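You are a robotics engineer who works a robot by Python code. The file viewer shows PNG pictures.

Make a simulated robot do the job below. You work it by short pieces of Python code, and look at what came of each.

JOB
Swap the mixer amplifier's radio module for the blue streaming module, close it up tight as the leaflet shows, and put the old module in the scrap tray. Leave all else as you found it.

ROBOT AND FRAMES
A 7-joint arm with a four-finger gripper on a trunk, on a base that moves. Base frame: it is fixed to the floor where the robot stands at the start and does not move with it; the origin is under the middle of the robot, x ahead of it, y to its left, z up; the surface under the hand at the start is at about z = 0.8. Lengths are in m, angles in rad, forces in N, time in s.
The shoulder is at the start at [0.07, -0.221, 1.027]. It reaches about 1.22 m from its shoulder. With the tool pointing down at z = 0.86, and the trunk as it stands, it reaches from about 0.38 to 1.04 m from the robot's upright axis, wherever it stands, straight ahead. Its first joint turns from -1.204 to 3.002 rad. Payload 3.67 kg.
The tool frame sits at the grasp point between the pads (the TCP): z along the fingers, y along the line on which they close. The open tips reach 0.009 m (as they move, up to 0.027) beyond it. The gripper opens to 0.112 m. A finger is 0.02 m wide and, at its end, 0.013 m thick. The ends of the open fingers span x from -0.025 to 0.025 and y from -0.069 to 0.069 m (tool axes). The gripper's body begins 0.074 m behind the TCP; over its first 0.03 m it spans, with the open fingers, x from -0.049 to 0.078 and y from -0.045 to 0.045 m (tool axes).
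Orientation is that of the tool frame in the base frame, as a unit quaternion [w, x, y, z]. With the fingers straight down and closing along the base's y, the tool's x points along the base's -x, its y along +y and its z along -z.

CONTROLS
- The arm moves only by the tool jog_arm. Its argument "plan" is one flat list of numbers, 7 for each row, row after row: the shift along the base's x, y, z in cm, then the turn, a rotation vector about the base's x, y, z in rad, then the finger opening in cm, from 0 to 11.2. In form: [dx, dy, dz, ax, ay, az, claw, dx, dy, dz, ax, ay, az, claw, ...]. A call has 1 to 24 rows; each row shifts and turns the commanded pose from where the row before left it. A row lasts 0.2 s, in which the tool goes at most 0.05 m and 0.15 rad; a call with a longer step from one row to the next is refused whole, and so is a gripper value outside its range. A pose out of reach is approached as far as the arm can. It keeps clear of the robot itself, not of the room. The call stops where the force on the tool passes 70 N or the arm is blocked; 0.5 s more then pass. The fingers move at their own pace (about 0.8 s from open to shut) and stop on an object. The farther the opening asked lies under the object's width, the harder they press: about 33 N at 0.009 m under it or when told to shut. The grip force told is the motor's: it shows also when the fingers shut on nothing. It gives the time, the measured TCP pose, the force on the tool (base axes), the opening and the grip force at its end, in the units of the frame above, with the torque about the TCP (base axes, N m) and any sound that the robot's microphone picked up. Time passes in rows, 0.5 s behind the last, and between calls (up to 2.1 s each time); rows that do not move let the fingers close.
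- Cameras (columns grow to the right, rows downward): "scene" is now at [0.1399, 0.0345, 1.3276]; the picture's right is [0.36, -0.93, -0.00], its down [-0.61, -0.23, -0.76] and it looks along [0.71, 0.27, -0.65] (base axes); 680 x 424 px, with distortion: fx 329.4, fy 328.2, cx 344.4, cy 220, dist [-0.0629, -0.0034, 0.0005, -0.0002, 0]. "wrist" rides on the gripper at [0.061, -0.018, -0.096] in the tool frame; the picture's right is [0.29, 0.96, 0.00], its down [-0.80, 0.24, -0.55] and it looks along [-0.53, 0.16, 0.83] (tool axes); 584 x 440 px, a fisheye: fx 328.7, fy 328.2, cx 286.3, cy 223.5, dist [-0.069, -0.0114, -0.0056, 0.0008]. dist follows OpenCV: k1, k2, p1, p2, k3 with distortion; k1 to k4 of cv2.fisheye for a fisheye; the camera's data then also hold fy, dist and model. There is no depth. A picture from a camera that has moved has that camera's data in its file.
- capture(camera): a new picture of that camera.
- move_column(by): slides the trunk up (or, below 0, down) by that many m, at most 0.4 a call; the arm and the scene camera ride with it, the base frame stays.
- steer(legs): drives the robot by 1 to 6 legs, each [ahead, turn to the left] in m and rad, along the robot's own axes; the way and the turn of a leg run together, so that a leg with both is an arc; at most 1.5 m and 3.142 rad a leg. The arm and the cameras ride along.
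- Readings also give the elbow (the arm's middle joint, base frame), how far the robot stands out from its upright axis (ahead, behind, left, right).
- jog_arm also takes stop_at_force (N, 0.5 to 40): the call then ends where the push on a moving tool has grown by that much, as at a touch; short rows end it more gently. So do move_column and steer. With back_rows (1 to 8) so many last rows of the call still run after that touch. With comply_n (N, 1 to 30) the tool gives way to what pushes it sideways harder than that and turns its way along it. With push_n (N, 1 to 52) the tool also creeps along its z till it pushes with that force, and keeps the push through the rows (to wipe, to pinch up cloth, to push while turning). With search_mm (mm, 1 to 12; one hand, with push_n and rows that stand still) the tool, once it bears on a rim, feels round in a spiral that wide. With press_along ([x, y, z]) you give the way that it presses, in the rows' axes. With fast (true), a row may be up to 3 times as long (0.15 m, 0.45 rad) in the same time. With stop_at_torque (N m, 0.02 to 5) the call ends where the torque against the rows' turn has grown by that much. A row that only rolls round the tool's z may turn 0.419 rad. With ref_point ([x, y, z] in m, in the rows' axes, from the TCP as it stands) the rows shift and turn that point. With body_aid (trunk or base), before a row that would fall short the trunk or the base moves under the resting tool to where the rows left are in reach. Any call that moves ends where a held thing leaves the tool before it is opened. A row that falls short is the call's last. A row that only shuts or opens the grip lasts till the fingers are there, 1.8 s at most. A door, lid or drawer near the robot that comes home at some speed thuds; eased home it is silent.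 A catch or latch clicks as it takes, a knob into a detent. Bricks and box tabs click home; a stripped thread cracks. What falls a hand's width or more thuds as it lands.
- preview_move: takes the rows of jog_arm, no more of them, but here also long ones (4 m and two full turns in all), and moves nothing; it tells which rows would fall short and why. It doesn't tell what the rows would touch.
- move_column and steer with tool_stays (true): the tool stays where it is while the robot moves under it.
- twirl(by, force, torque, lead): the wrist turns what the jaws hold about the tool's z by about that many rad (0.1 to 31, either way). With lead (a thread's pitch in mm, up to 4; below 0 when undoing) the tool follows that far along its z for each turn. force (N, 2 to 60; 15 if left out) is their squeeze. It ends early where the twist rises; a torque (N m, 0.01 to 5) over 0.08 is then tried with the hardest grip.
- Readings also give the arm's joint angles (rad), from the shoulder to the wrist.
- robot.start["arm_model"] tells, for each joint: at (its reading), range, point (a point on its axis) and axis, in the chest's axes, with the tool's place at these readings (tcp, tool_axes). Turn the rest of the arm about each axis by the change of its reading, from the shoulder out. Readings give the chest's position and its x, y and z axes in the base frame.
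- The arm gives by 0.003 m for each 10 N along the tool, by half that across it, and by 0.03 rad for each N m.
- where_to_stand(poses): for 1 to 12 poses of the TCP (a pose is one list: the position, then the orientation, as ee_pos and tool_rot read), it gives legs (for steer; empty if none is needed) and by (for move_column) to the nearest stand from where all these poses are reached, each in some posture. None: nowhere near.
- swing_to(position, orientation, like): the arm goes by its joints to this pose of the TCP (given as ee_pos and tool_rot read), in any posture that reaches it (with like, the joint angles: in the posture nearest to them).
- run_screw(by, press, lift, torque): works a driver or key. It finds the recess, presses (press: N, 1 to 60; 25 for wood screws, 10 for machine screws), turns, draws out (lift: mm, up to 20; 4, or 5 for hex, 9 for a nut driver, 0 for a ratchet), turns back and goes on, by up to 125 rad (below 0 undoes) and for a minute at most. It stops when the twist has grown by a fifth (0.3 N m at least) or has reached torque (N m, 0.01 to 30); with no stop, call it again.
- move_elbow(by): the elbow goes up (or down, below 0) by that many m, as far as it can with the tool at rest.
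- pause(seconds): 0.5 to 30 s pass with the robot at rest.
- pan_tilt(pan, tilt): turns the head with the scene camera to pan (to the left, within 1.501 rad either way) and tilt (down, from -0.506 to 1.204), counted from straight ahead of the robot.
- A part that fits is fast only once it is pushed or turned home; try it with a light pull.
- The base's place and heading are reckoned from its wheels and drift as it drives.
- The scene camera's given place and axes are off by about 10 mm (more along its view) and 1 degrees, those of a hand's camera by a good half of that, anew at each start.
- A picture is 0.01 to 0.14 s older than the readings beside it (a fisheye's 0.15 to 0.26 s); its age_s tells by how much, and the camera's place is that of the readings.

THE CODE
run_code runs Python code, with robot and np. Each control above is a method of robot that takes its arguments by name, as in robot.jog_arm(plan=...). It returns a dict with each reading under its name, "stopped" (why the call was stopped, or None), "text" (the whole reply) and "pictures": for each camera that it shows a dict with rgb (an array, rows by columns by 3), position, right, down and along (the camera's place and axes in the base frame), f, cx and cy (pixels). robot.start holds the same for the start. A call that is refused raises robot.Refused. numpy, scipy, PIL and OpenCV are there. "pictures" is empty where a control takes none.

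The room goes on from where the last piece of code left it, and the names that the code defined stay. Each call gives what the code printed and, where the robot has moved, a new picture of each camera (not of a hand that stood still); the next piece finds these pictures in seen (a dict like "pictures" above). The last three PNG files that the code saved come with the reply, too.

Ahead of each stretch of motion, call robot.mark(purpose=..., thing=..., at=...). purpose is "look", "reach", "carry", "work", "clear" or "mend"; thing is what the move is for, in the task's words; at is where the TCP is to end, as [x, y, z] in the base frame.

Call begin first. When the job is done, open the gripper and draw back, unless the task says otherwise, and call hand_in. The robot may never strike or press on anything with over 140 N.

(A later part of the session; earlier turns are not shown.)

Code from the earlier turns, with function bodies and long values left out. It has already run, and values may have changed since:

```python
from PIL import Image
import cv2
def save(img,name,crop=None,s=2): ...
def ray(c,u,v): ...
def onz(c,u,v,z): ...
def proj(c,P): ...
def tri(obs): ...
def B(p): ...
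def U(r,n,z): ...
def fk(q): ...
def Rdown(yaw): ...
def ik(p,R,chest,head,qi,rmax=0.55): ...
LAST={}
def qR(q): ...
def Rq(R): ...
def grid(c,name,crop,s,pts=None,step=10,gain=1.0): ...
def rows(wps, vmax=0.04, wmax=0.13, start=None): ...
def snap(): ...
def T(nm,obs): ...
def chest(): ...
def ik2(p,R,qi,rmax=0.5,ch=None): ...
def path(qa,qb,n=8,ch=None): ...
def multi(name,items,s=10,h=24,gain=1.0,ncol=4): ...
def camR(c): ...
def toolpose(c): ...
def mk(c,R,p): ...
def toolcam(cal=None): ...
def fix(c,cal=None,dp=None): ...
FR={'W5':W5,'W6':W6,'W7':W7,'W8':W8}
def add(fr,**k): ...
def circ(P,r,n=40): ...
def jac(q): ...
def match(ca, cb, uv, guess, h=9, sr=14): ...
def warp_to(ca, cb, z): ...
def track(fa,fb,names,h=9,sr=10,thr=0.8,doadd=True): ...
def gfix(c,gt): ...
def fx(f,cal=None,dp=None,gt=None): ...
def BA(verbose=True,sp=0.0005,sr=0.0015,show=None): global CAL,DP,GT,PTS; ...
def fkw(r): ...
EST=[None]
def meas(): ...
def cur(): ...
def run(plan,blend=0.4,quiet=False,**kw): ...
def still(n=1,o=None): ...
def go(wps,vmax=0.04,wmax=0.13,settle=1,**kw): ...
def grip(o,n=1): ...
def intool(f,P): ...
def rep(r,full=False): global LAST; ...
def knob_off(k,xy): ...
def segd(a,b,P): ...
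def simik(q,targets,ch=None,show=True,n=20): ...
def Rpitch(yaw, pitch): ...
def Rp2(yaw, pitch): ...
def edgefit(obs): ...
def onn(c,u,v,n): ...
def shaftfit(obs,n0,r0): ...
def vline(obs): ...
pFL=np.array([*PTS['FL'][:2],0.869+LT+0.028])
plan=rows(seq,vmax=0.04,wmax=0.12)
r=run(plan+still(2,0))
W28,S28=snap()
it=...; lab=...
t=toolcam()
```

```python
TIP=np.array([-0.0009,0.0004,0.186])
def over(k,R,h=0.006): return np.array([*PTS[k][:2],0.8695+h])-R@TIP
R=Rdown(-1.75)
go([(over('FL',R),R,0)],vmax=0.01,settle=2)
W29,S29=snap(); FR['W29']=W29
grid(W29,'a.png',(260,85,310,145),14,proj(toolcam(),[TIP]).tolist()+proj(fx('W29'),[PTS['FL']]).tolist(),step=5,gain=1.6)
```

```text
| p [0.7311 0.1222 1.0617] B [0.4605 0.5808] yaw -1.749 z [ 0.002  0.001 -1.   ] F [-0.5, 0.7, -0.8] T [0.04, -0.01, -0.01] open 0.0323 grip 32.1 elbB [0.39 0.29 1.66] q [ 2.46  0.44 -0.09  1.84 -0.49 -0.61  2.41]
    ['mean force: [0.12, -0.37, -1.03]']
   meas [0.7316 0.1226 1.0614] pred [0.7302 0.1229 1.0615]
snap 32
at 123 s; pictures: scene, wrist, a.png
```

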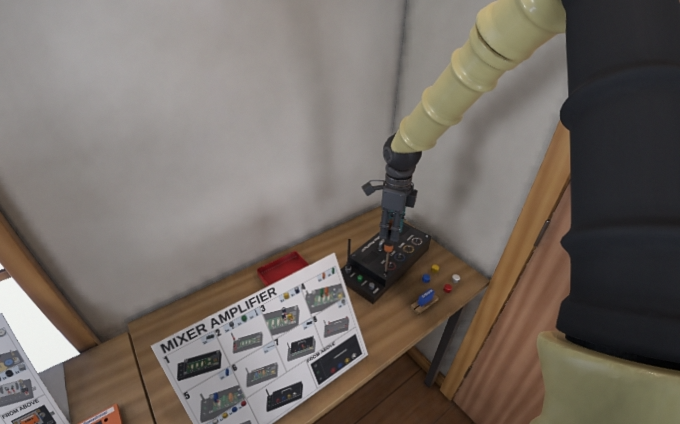

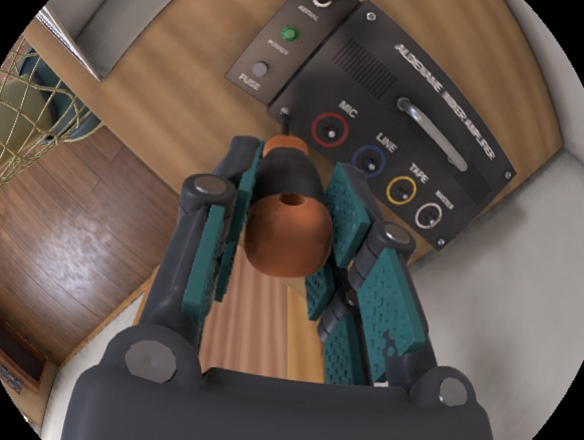

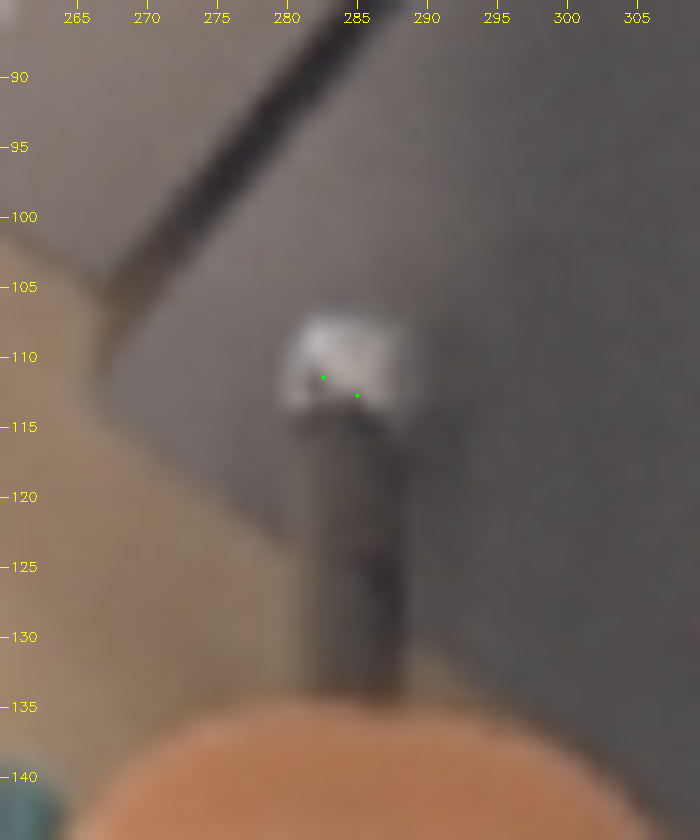

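```python
robot.mark(purpose="work", thing="front left lid screw", at=list(cur()[0]))
t0=LAST['clock']
r=robot.run_screw(by=-20,press=10,lift=4)
rep(r); EST[0]=None; print(r['text']); print(r['clock']-t0)
```

```text
| p [0.7323 0.1208 1.0635] B [0.4624 0.5806] yaw -2.808 z [-0.001  0.006 -1.   ] F [0.9, 0.4, -0.7] T [0.02, 0.01, 0.01] open 0.0322 grip 32.8 elbB [0.55 0.17 1.54] q [ 2.39  0.9   0.36  1.84 -1.18 -1.   -2.36]
    ['turned: -10.001']
clock: 180.6
ee_pos: [0.7323, 0.1208, 1.0635]
tool_rot: [-0.003, 0.986, 0.166, 0.0]
wrist_force: [0.9, 0.4, -0.7]
torque: [0.02, 0.01, 0.01]
opening: 0.0322
grasp_force: 32.8
joint angles: [2.389, 0.902, 0.36, 1.836, -1.178, -0.995, -2.356]
elbow: [0.5205, -0.237, 1.5355]
trunk travel left (down, up): [-0.762, 0.078]
robot x, y, heading: [-0.0951, 0.0894, 0.606]
stands out: [0.786, 0.28, 0.3, 0.719]
chest position: [-0.0944, 0.092, 1.3144]
chest axes: [[0.8233, 0.5676, -0.0003], [-0.5676, 0.8233, 0.0006], [0.0006, -0.0004, 1.0]]
head pan, tilt: [-0.421, 0.679]
turned: -10.001
57.8
at 181 s; pictures: scene, wrist
```

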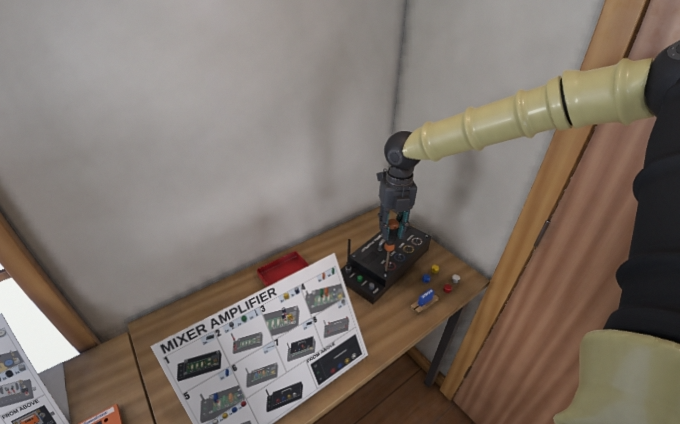

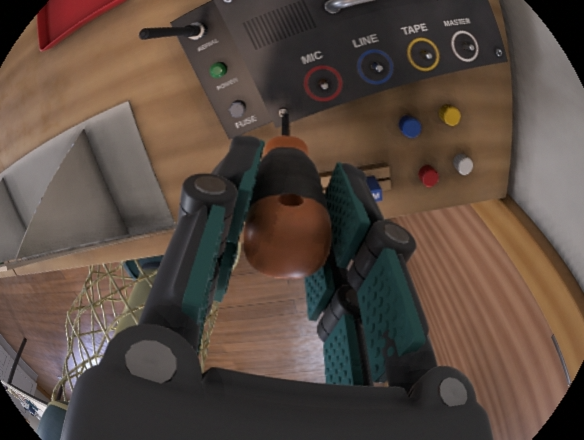

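```python
W30,S30=snap(); FR['W30']=W30
grid(W30,'a.png',(260,85,310,145),14,proj(toolcam(),[TIP]).tolist()+proj(fx('W30'),[PTS['FL']]).tolist(),step=5,gain=1.6)
p,R=cur(); print(p+R@TIP-PTS['FL'])
```

```text
snap 33
[ 0.0019 -0.0009  0.0091]
at 181 s; pictures: a.png
```

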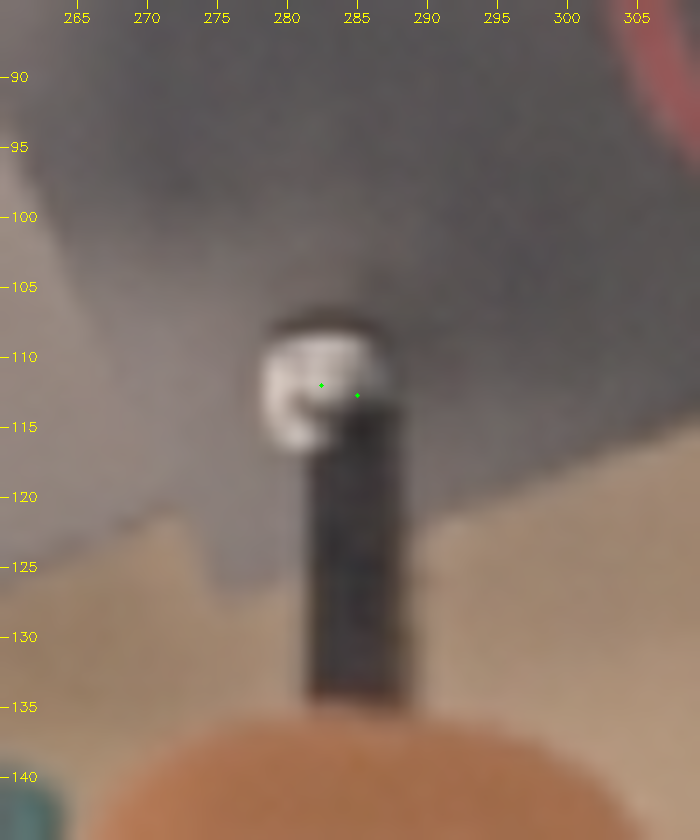

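```python
YAW=[3.475]
def yaw_of(R,near): 
    y=np.arctan2(-R[1,0],-R[0,0]); return y+2*np.pi*np.round((near-y)/(2*np.pi))
def rollrows(d,step=0.40,o=0):
    n=int(np.ceil(abs(d)/step-1e-9)); return [[0,0,0,0,0,d/n,o]]*n
def back_and_centre(xy,z,y1):
    # draw out, set the axis upright over the screw and roll the wrist to yaw y1
    p,R=cur(); y=yaw_of(R,YAW[0])
    plan=rows([([*xy,z],Rdown(y),0)],vmax=0.012)+rollrows(y1-y)
    r=run(plan); YAW[0]=y1; return r
def stroke(d,push=10,step=0.35,lead=1,**kw):
    r=run(still(lead,0)+rollrows(d,step),push_n=push,**kw); YAW[0]=yaw_of(cur()[1],YAW[0]+d); return r
back_and_centre(PTS['FL'][:2],1.061,-1.0)
r=run(still(3,0),push_n=10)
W31,S31=snap(); FR['W31']=W31
grid(W31,'a.png',(260,85,310,145),14,proj(toolcam(),[TIP]).tolist()+proj(fx('W31'),[PTS['FL']]).tolist(),step=5,gain=1.6)
```

```text
| p [0.7295 0.12   1.062 ] B [0.4608 0.5781] yaw -1.003 z [-0.002  0.005 -1.   ] F [-0.2, -0.6, -1.3] T [0.02, -0.01, 0.01] open 0.0322 grip 33.1 elbB [0.29 0.35 1.67] q [ 2.41  0.19 -0.3   1.84  0.12 -0.56  1.16]
   meas [0.7294 0.1204 1.0621] pred [0.7304 0.122  1.061 ]
 | p [0.7284 0.1192 1.0588] B [0.4605 0.5768] yaw -0.999 z [ 0.008  0.002 -1.   ] F [1.6, 0.0, 8.6] T [-0.07, -0.19, 0.01] open 0.0322 grip 33.2 elbB [0.29 0.35 1.67] q [ 2.41  0.19 -0.29  1.84  0.12 -0.54  1.16]
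    ['mean force: [0.84, -0.2, 3.93]']
   meas [0.729  0.1203 1.0595] pred [0.73   0.1213 1.0614]
snap 34
at 184 s; pictures: scene, wrist, a.png
```

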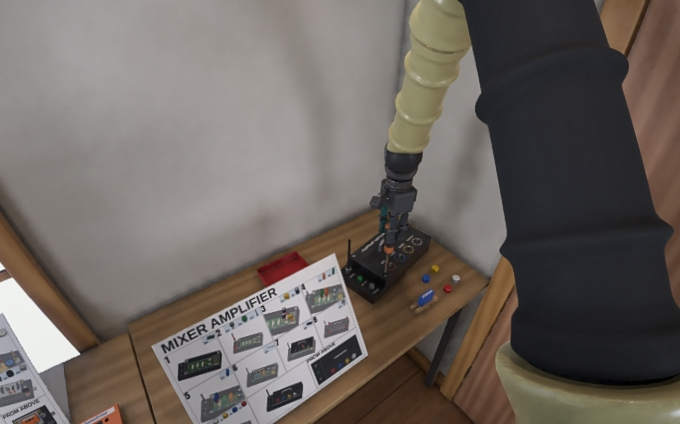

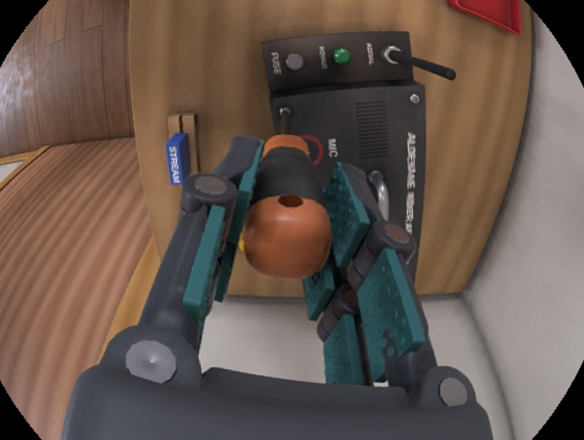

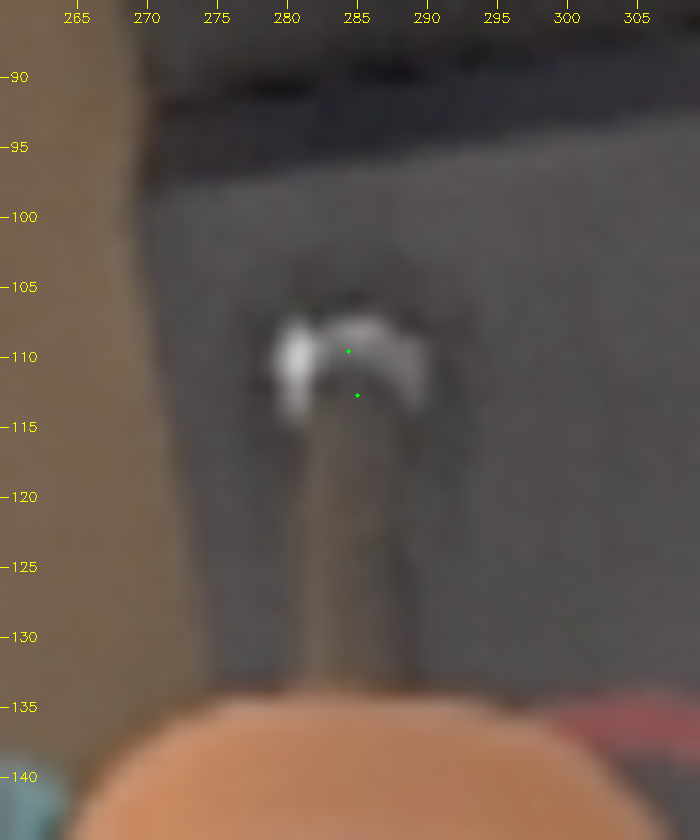

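```python
r=run(rollrows(1.8,0.3),push_n=10); YAW[0]+=1.8
W32,S32=snap()
r=run(rollrows(2.4,0.35),push_n=10); YAW[0]+=2.4
W33,S33=snap(); FR['W33']=W33
multi('a.png',[(W31,284.5,112),(W32,284.5,112),(W33,284.5,112)],s=14,h=30,gain=1.6,ncol=3)
```

```text
| p [0.7297 0.1202 1.0597] B [0.4608 0.5784] yaw 0.797 z [ 0.003 -0.003 -1.   ] F [0.9, 0.2, 9.9] T [0.0, -0.08, 0.01] open 0.0322 grip 32.8 elbB [0.41 0.28 1.65] q [ 2.46  0.47 -0.06  1.84 -0.58 -0.62 -0.06]
   meas [0.7291 0.1202 1.059 ] pred [0.729  0.1203 1.0595]
snap 35
 | p [0.7299 0.1221 1.0583] B [0.4597 0.5799] yaw -3.084 z [ 0.012 -0.006 -1.   ] F [1.2, 0.1, 9.4] T [-0.01, -0.22, -0.03] open 0.0322 grip 32.7 elbB [0.53 0.19 1.56] q [ 2.41  0.83  0.28  1.85 -1.13 -0.92 -2.09]
   meas [0.7301 0.1224 1.0591] pred [0.7291 0.1202 1.059 ]
snap 36
at 188 s; pictures: scene, wrist, a.png
```

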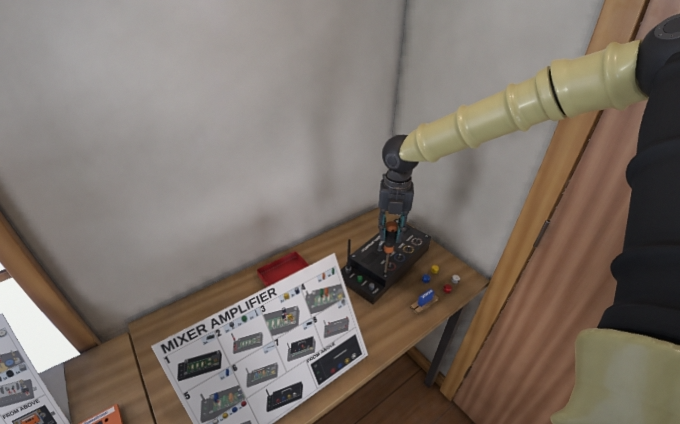

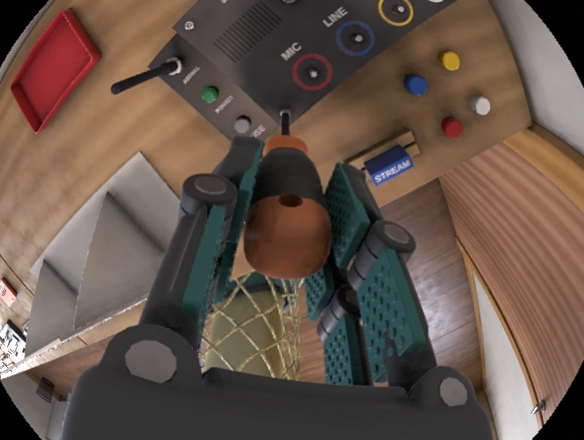

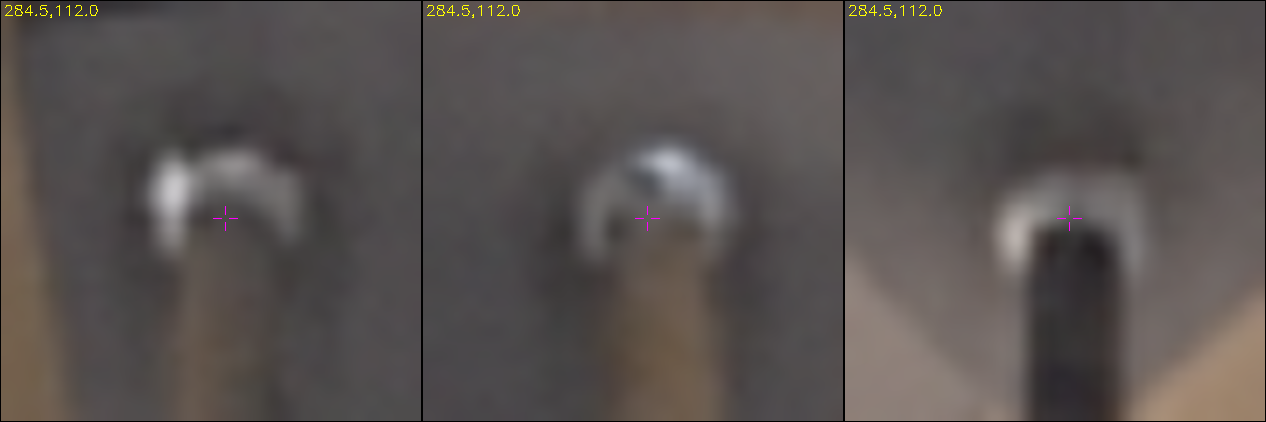

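```python
LOG=[]
def cycle(k,xy,y0,y1,push=10,lift=0.006,step=0.35,**kw):
    # draw out, roll back to y0, set the tip in and turn to y1
    p,R=cur(); y=yaw_of(R,YAW[0])
    give=0.0003*max(0,LAST['wrist_force'][2]) 
    plan=rows([([*xy,p[2]+lift+give],Rdown(y),0)],vmax=0.02)+rollrows(y0-y)
    r=run(plan); YAW[0]=y0; zup=cur()[0][2]
    r=run(still(2,0)+rollrows(y1-y0,step),push_n=push,**kw); p,R=cur(); YAW[0]=yaw_of(R,y1)
    c,_=snap(); LOG.append((k,p.copy(),YAW[0]-y0,r['wrist_force'],r['torque'],c)); print('== z up %.4f z in %.4f'%(zup,p[2]),'tip',p+R@TIP,'turn %.2f'%(YAW[0]-y0))
    return r
for i in range(3): cycle('FL',PTS['FL'][:2],-1.3,3.3)
multi('a.png',[(l[5],284.5,112) for l in LOG],s=14,h=30,gain=1.6,ncol=3)
```

```text
| p [0.7312 0.1214 1.0639] B [0.4611 0.5803] yaw -1.303 z [-0.002 -0.016 -1.   ] F [0.4, -0.4, -0.5] T [-0.01, -0.02, -0.04] open 0.0322 grip 32.6 elbB [0.24 0.39 1.66] q [ 2.37  0.07 -0.39  1.83  0.38 -0.6   1.26]
   meas [0.7309 0.1216 1.0639] pred [0.7304 0.122  1.068 ]
 | p [0.7306 0.1203 1.0618] B [0.4614 0.5791] yaw -2.985 z [-0.     0.006 -1.   ] F [1.3, 0.1, 9.1] T [0.12, -0.18, -0.02] open 0.0322 grip 32.4 elbB [0.53 0.19 1.56] q [ 2.42  0.83  0.26  1.84 -1.1  -0.91 -2.22]
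   meas [0.7311 0.1211 1.0622] pred [0.7306 0.1218 1.0663]
snap 37
== z up 1.0663 z in 1.0622 tip [0.7302 0.1215 0.8762] turn 4.60
 | p [0.7293 0.1222 1.0664] B [0.4592 0.5796] yaw -1.297 z [ 0.004 -0.011 -1.   ] F [0.9, 0.0, -0.9] T [-0.01, -0.01, -0.02] open 0.0322 grip 32.6 elbB [0.22 0.39 1.66] q [ 2.36  0.03 -0.42  1.84  0.47 -0.61  1.18]
   meas [0.73   0.1218 1.0667] pred [0.7304 0.122  1.0709]
 | p [0.7322 0.1212 1.0598] B [0.462  0.5808] yaw -2.979 z [-0.015 -0.007 -1.   ] F [-0.4, -1.6, 9.5] T [-0.24, 0.04, -0.01] open 0.0322 grip 32.6 elbB [0.52 0.21 1.57] q [ 2.42  0.8   0.25  1.83 -1.06 -0.91 -2.24]
   meas [0.7323 0.1222 1.0602] pred [0.7302 0.1219 1.0693]
snap 38
== z up 1.0693 z in 1.0602 tip [0.7287 0.1203 0.8742] turn 4.60
 | p [0.7293 0.1219 1.0653] B [0.4594 0.5794] yaw -1.297 z [-0.004 -0.002 -1.   ] F [0.8, 1.7, -0.8] T [-0.04, -0.01, 0.02] open 0.0322 grip 32.7 elbB [0.21 0.4  1.66] q [ 2.35  0.01 -0.44  1.84  0.52 -0.63  1.14]
   meas [0.7285 0.1224 1.0651] pred [0.7304 0.122  1.069 ]
 | p [0.7276 0.1211 1.0631] B [0.4587 0.5777] yaw -2.983 z [ 0.014 -0.005 -1.   ] F [1.3, -2.9, 10.4] T [-0.31, -0.28, 0.0] open 0.0322 grip 32.8 elbB [0.51 0.21 1.58] q [ 2.44  0.77  0.21  1.85 -1.06 -0.86 -2.22]
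   meas [0.7282 0.1217 1.0635] pred [0.7296 0.1221 1.0675]
snap 39
== z up 1.0675 z in 1.0635 tip [0.7301 0.1202 0.8775] turn 4.60
at 211 s; pictures: scene, wrist, a.png
```

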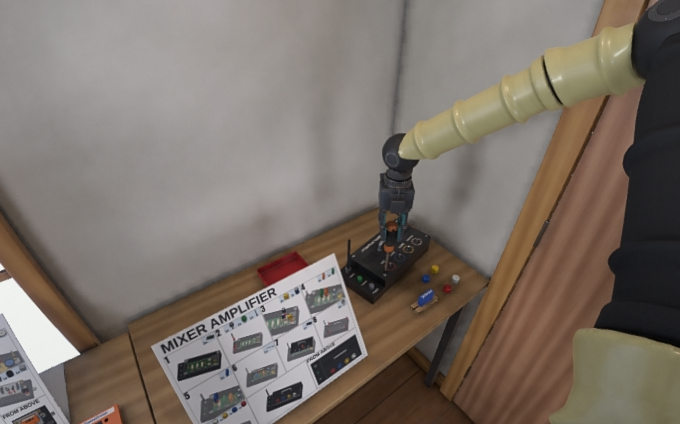

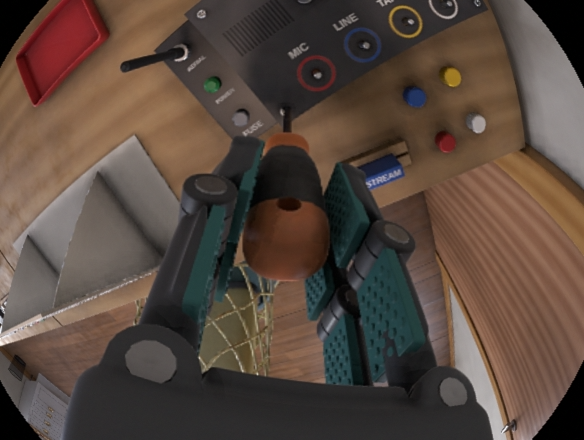

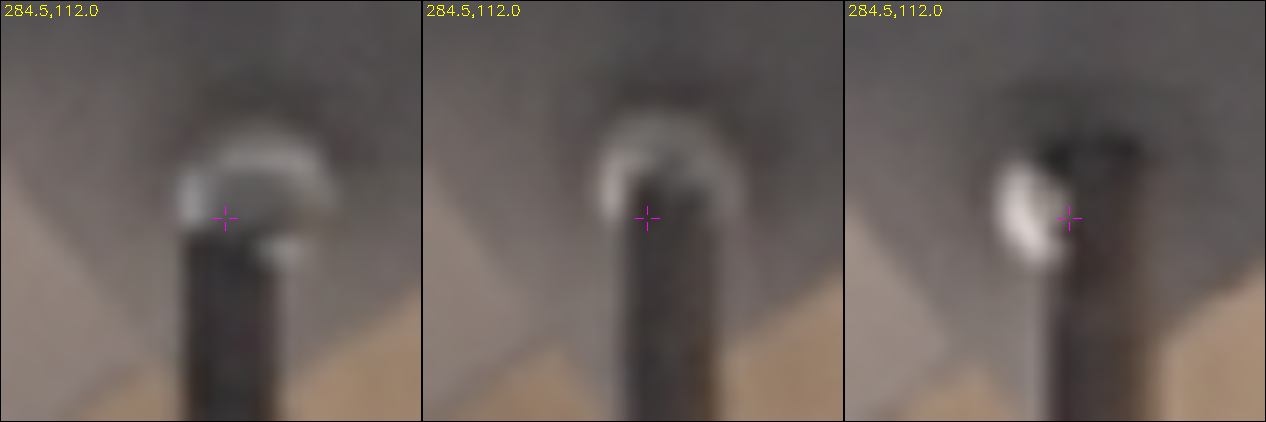

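```python
robot.mark(purpose="mend", thing="screwdriver", at=list(cur()[0]+[0,0,0.008]))
p,R=cur()
r=run(rows([([*PTS['FL'][:2],p[2]+0.010],Rdown(YAW[0]),0)],vmax=0.01)+still(2,0))
W34,S34=snap(); FR['W34']=W34
a=[W28,W30,W34]
ims=[cv2.resize((255*(c['rgb'][90:290,235:345]/255)**0.7).astype(np.uint8),None,fx=4,fy=4,interpolation=cv2.INTER_CUBIC) for c in a]
Image.fromarray(np.hstack(ims)).save('a.png')
grid(W34,'b.png',(260,85,310,145),14,proj(toolcam(),[TIP]).tolist()+proj(fx('W34'),[PTS['FL']]).tolist(),step=5,gain=1.6)
```

```text
| p [0.7279 0.1211 1.0692] B [0.4589 0.5779] yaw -2.981 z [-0.008  0.003 -1.   ] F [-0.2, 0.2, -1.0] T [0.01, 0.01, -0.01] open 0.0322 grip 32.5 elbB [0.51 0.2  1.58] q [ 2.44  0.79  0.22  1.84 -1.03 -0.89 -2.25]
    ['mean force: [0.21, 0.16, -0.77]']
   meas [0.729  0.1228 1.0697] pred [0.7304 0.122  1.0735]
snap 40
at 212 s; pictures: scene, wrist, a.png, b.png
```

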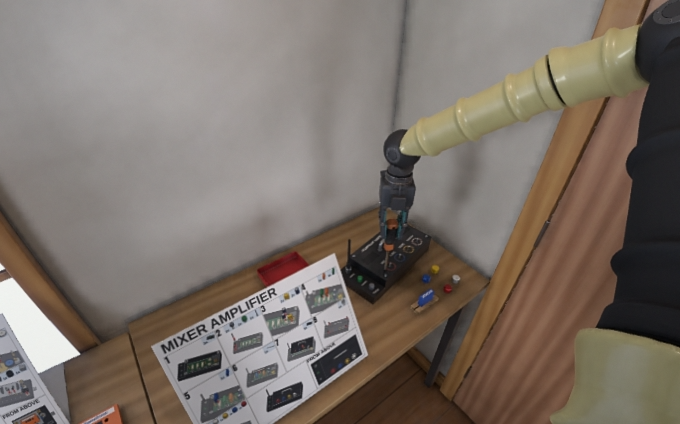

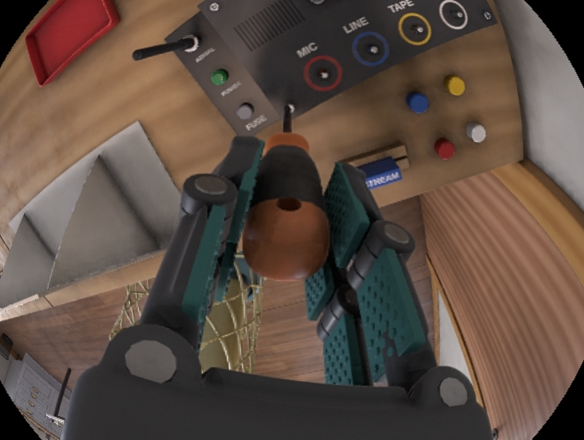

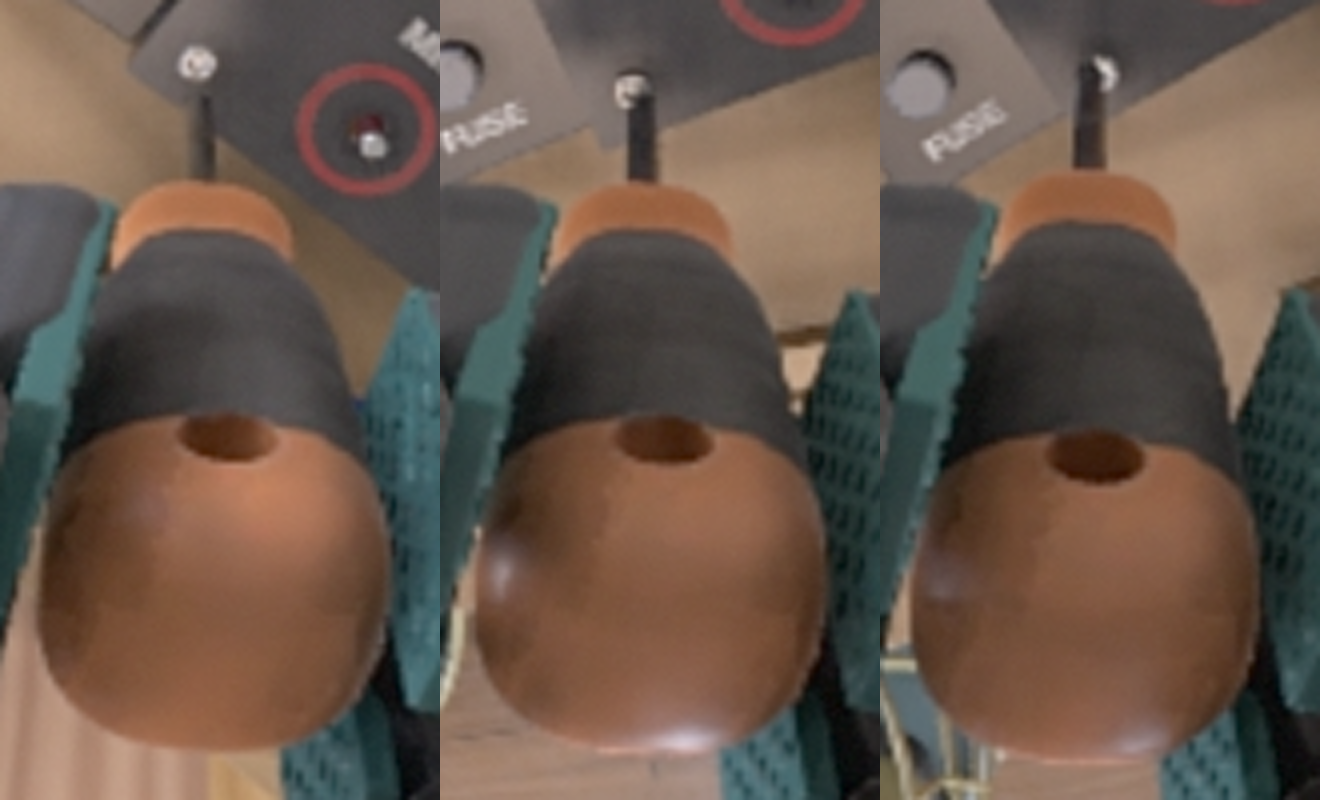

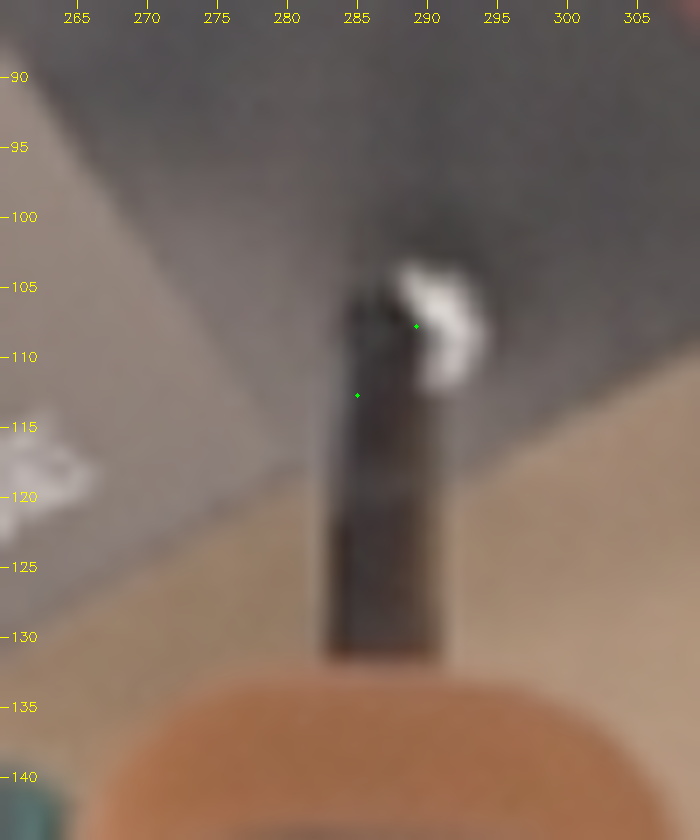

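```python
t=toolcam()
tipT=onz(t,287,104.5,0.186); scrT=onz(t,289.5,107.8,0.192); print(tipT,scrT)
p,R=cur(); dl=R@np.array([*(scrT-tipT)[:2],0])
run(rows([(p+dl+[0,0,-0.003],R,0)],vmax=0.004)+still(1,0),blend=0)
W35,S35=snap()
r=run(still(4,0),push_n=10)
W36,S36=snap()
multi('a.png',[(W34,286,110),(W35,286,110),(W36,286,110)],s=14,h=30,gain=1.6,ncol=3)
```

```text
[ 0.0071 -0.0002  0.186 ] [0.0034 0.0033 0.192 ]
 | p [0.7262 0.1188 1.0667] B [0.4592 0.575 ] yaw -2.983 z [-0.008  0.005 -1.   ] F [-1.8, 0.3, -0.4] T [-0.02, 0.02, 0.01] open 0.0322 grip 32.7 elbB [0.51 0.2  1.58] q [ 2.45  0.79  0.22  1.85 -1.04 -0.88 -2.25]
   meas [0.7264 0.1193 1.0659] pred [0.7267 0.1183 1.069 ]
snap 41
 | p [0.7264 0.1199 1.0598] B [0.4586 0.576 ] yaw -2.981 z [-0.002  0.004 -1.   ] F [-0.8, -0.7, 11.3] T [-0.07, -0.06, 0.0] open 0.0322 grip 32.8 elbB [0.51 0.2  1.58] q [ 2.44  0.79  0.22  1.85 -1.05 -0.87 -2.24]
    ['mean force: [0.39, -0.13, 4.83]']
   meas [0.7269 0.1197 1.0609] pred [0.7267 0.1183 1.069 ]
snap 42
at 215 s; pictures: scene, wrist, a.png
```

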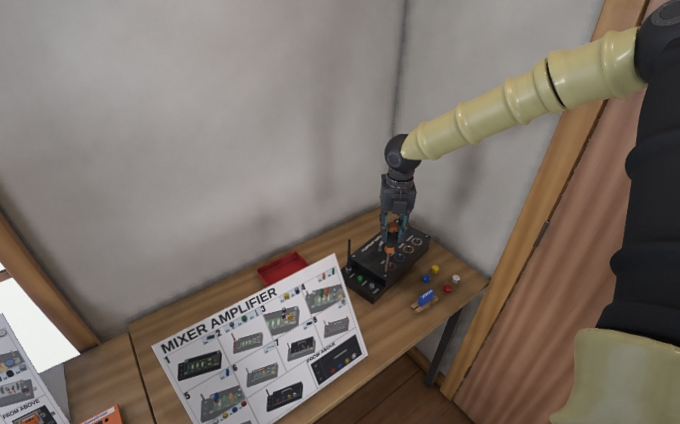

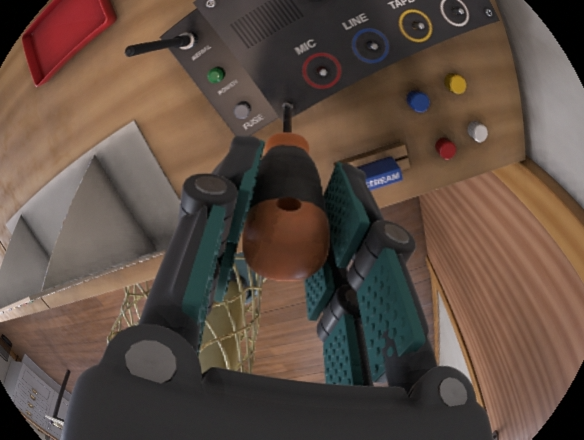

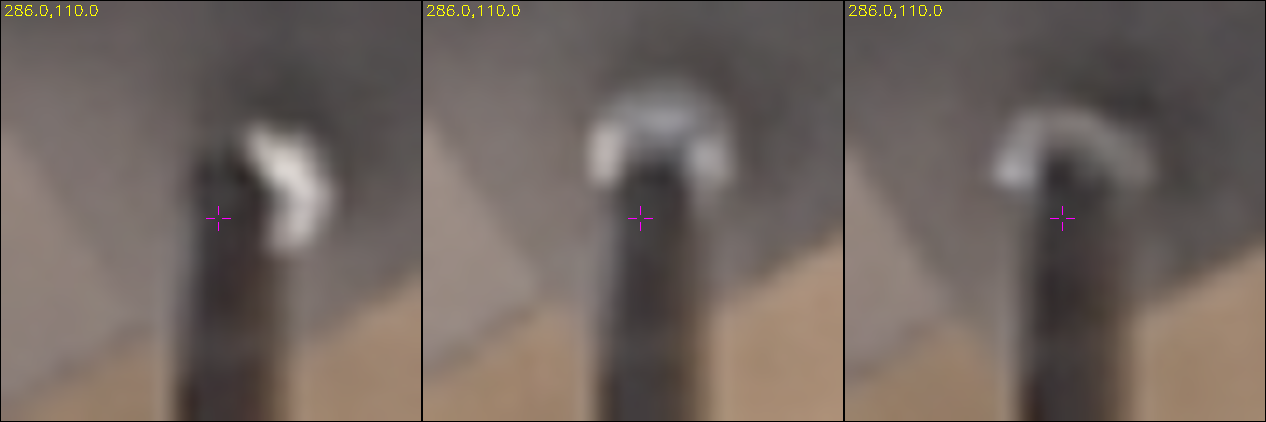

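```python
def tipv(c):
    # offset of the handle's collar against the first (straight) picture, in px
    uv,mx=match(W28,c,(284,150),(284,150),h=8,sr=8); uv2,mx2=match(W28,c,(291,199),(291,199),h=14,sr=8)
    return np.round(np.array(uv)-[284,150],2),np.round(np.array(uv2)-[291,199],2),round(mx,2),round(mx2,2)
print([tipv(c) for c in (W30,W34,W36)])
p,R=cur()
r=run(rows([(p+R@[0.008,0,0],R,0)],vmax=0.002)+still(1,0),push_n=10)
W37,S37=snap(); print(tipv(W37),R.T@r['wrist_force'],R.T@r['torque'])
multi('a.png',[(W30,286,110),(W36,286,110),(W37,286,110)],s=14,h=30,gain=1.6,ncol=3)
```

```text
[(array([-0.25,  0.  ]), array([0.  , 0.75]), 0.99, 0.97), (array([-0.25, -2.  ]), array([-2. ,  5.5]), 0.98, 0.97), (array([-0.5, -2. ]), array([-2.  ,  5.25]), 0.98, 0.97)]
 | p [0.7345 0.1207 1.0598] B [0.4641 0.582 ] yaw -2.981 z [-0.018  0.003 -1.   ] F [-1.5, 0.1, 9.9] T [-0.07, 0.26, 0.01] open 0.0316 grip 32.8 elbB [0.52 0.2  1.57] q [ 2.42  0.79  0.23  1.82 -1.03 -0.89 -2.27]
   meas [0.7343 0.1205 1.0605] pred [0.7348 0.121  1.0609]
snap 43
(array([-0.5 ,  0.25]), array([-1.25,  2.  ]), 0.99, 0.97) [-1.491  -0.3867 -9.8943] [-0.028  -0.2679 -0.0086]
at 220 s; pictures: scene, wrist, a.png
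```

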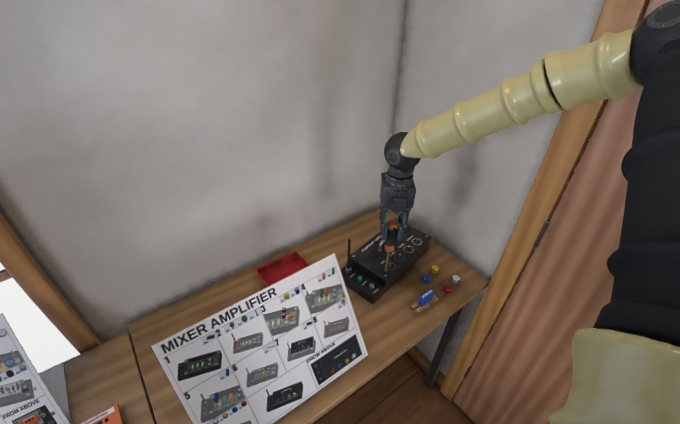

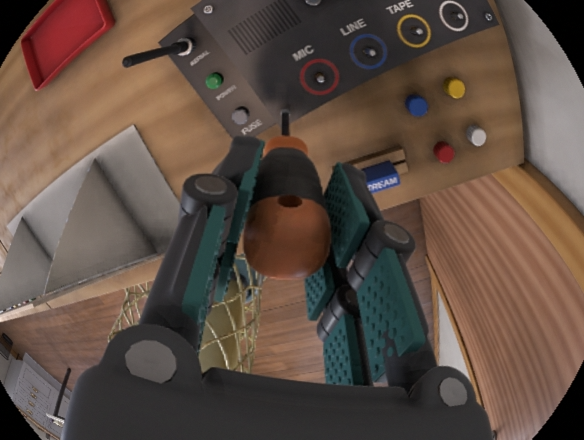

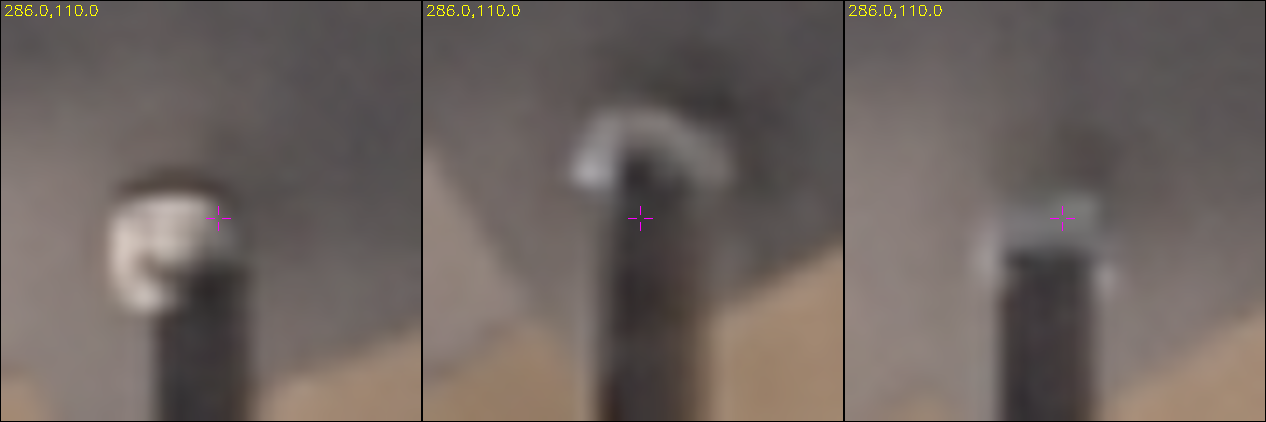

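```python
robot.mark(purpose="work", thing="front left lid screw", at=[*PTS['FL'][:2],1.068])
p,R=cur()
SX={'FL':np.array([0.7304,0.1215])}
run(rows([([*SX['FL'],p[2]+0.0115],Rdown(YAW[0]),0)],vmax=0.006)+rollrows(-0.8-YAW[0])+still(2,0)); YAW[0]=-0.8
W38,S38=snap(); print(tipv(W38))
multi('a.png',[(W37,285,112.5),(W38,285,112.5)],s=14,h=30,gain=1.6,ncol=2)
```

```text
| p [0.7311 0.1192 1.0686] B [0.4625 0.5786] yaw -0.797 z [-0.01   0.002 -1.   ] F [0.3, -0.1, -0.9] T [0.04, 0.01, 0.0] open 0.0316 grip 32.4 elbB [0.24 0.38 1.67] q [ 2.38  0.08 -0.39  1.83  0.38 -0.61  0.74]
    ['mean force: [-0.03, -0.16, -0.98]']
   meas [0.7302 0.12   1.0688] pred [0.7304 0.1215 1.072 ]
snap 44
(array([0.  , 0.25]), array([-1.,  2.]), 0.99, 0.95)
at 224 s; pictures: scene, wrist, a.png
```

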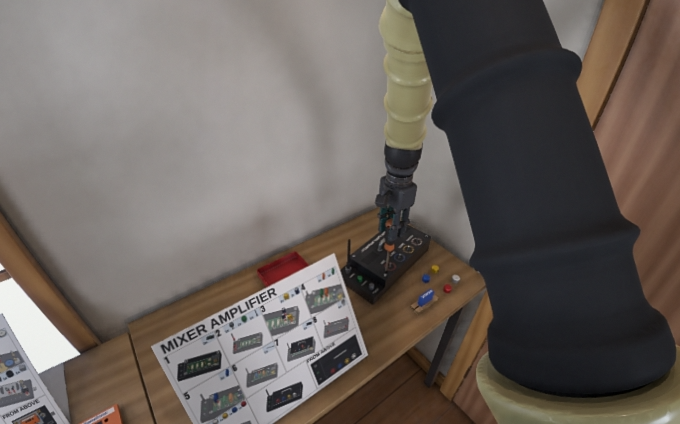

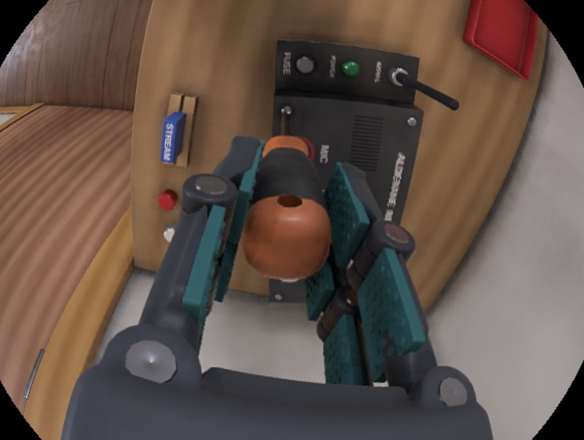

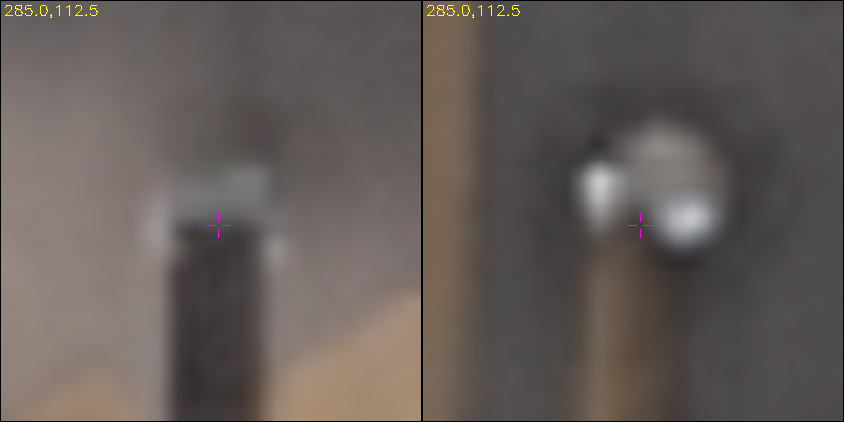

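```python
ZL=0.8662
O_=PTS['FL'].copy(); d=(PTS['FR']-PTS['FL'])+(PTS['BR']-PTS['BL']); YA=float(np.arctan2(d[1],d[0])); print('YA',YA)
A_=np.array([np.cos(YA),np.sin(YA),0]); B_=np.array([-np.sin(YA),np.cos(YA),0]); RA=Rdown(YA)
def AB(p): p=np.array(p); return np.array([(p-O_)@A_,(p-O_)@B_,p[2]])
def UA(a,b,z): p=O_+a*A_+b*B_; p[2]=z; return p
for k in ('FL','FR','BL','BR','red','blue','yel','white','cBL','cFR','ant'): print(k,AB(PTS[k]))
HAND=np.zeros((440,584),np.uint8)
cv2.fillPoly(HAND,[np.array([(228,128),(275,128),(276,100),(297,100),(298,132),(315,150),(350,158),(425,225),(445,365),(500,400),(500,440),(50,440),(70,360),(125,300),(170,170)])],1)
VIG=np.zeros((440,584),np.uint8); cv2.circle(VIG,(286,223),305,1,-1)
def ortho(c,z,box=(-0.03,0.275,-0.03,0.155),res=0.0005,hand=None):
    a=np.arange(box[0],box[1],res); b=np.arange(box[3],box[2],-res); aa,bb=np.meshgrid(a,b)
    P=O_+aa.reshape(-1,1)*A_+bb.reshape(-1,1)*B_; P[:,2]=z
    m=proj(c,P).reshape(*aa.shape,2).astype(np.float32)
    im=cv2.remap(c['rgb'],m[...,0],m[...,1],cv2.INTER_CUBIC)
    ok=cv2.remap(VIG if hand is None else VIG*(1-hand),m[...,0],m[...,1],cv2.INTER_NEAREST)
    return im,ok
REF,REFOK=ortho(fx('W28'),ZL,hand=HAND)
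im2,ok2=ortho(fix(W38),ZL,hand=HAND)
Image.fromarray(cv2.resize(np.vstack([REF*REFOK[...,None],im2*ok2[...,None]]),None,fx=1.8,fy=1.8)).save('a.png')
```

```text
YA -0.5512044226399697
FL [0.     0.     0.8686]
FR [0.244  0.0003 0.8685]
BL [-0.0002  0.1247  0.8685]
BR [0.2434 0.1245 0.8689]
red [0.0446 0.0126 0.8836]
blue [0.0963 0.0122 0.8837]
yel [0.1482 0.0124 0.884 ]
white [0.2004 0.0124 0.8839]
cBL [-0.0127  0.1373  0.8663]
cFR [ 0.2565 -0.0121  0.8659]
ant [-0.0426  0.111   0.9738]
at 224 s; pictures: a.png
```

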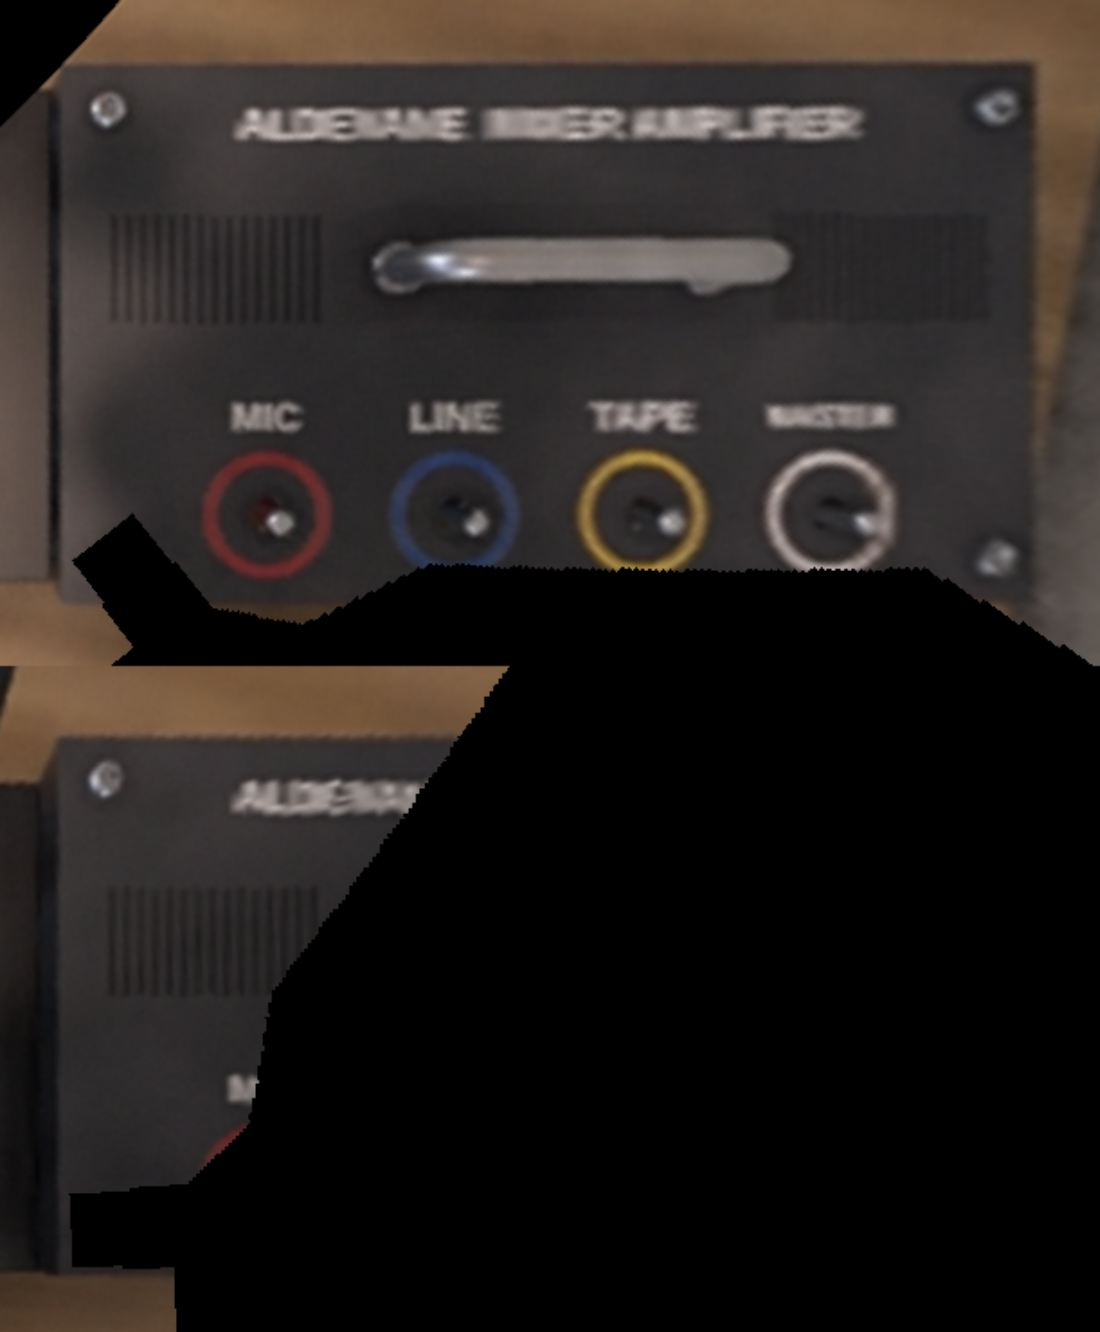

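```python
def nudge(tipuv,headuv,h=0.006,dz=0.0,upright=False):
    t=toolcam(); a=onz(t,*tipuv,0.186); b=onz(t,*headuv,0.186+h)
    p,R=cur(); dl=R@np.array([*(b-a)[:2],0]); print('nudge',dl)
    return run(rows([(p+dl+[0,0,dz],R,0)],vmax=0.004),blend=0)
def screw(by,**kw):
    t0=LAST['clock']; y0=YAW[0]
    r=robot.run_screw(by=by,press=kw.pop('press',10),lift=4,**kw); rep(r); EST[0]=None
    p,R=cur(); q=r['joint angles']; YAW[0]=yaw_of(R,YW0-(q[6]+q[4]*np.cos(q[5])))
    print('took %.1f'%(r['clock']-t0),'yaw',y0,'->',YAW[0],'tip',p+R@TIP)
    return r
q=LAST['joint angles']; YW0=YAW[0]+(q[6]+q[4]*np.cos(q[5])); print(YW0)
nudge((284.8,113.2),(286,110))
r=screw(-2.6)
```

```text
0.25744762871857074
nudge [-0.0008  0.0017  0.    ]
 | p [0.7307 0.1212 1.0684] B [0.4609 0.5798] yaw -0.797 z [-0.012 -0.003 -1.   ] F [0.6, 0.2, -1.2] T [-0.01, 0.03, -0.01] open 0.0316 grip 32.6 elbB [0.24 0.38 1.67] q [ 2.38  0.07 -0.39  1.83  0.38 -0.61  0.75]
   meas [0.7308 0.1219 1.0685] pred [0.7295 0.1226 1.0707]
 | p [0.7318 0.1207 1.0618] B [0.4621 0.5802] yaw 1.892 z [-0.003 -0.    -1.   ] F [-0.1, -0.6, -1.6] T [0.01, 0.03, 0.03] open 0.0316 grip 32.8 elbB [0.43 0.26 1.64] q [ 2.47  0.54 -0.01  1.84 -0.69 -0.67 -1.08]
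    ['turned: -2.583']
took 13.6 yaw -0.8 -> 1.8919632452213828 tip [0.7311 0.1213 0.8757]
at 238 s; pictures: scene, wrist
```

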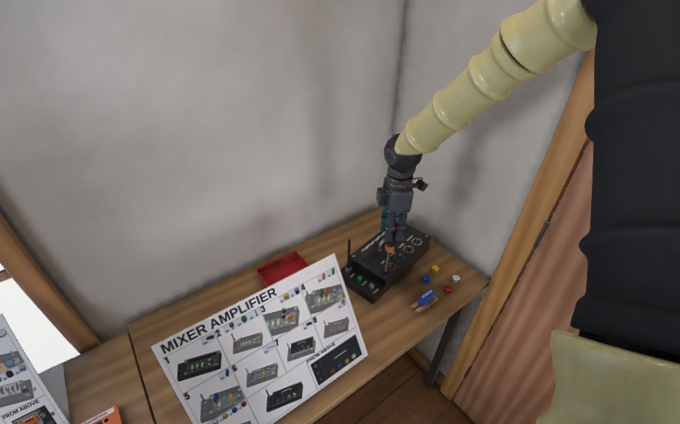

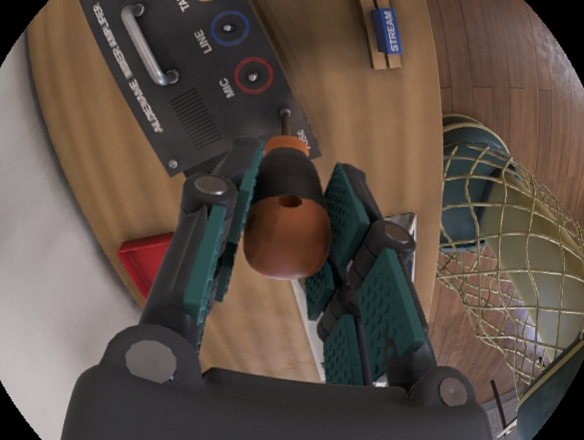

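```python
W39,S39=snap(); print(tipv(W39),meas()[0])
r=screw(-6.3)
```

```text
snap 45
(array([-1.25,  0.25]), array([-0.75,  2.  ]), 0.97, 0.96) [0.7322 0.1203 1.0617]
 | p [0.732  0.1201 1.0628] B [0.4626 0.5799] yaw -1.475 z [-0.011 -0.001 -1.   ] F [-0.9, 1.2, -1.3] T [0.01, -0.02, 0.0] open 0.0316 grip 33.1 elbB [0.2  0.41 1.65] q [ 2.32 -0.02 -0.48  1.83  0.61 -0.66  1.24]
    ['turned: -6.283']
took 21.3 yaw 1.8919632452213828 -> -1.4756415729186043 tip [0.7301 0.1207 0.876 ]
at 259 s; pictures: scene, wrist
```

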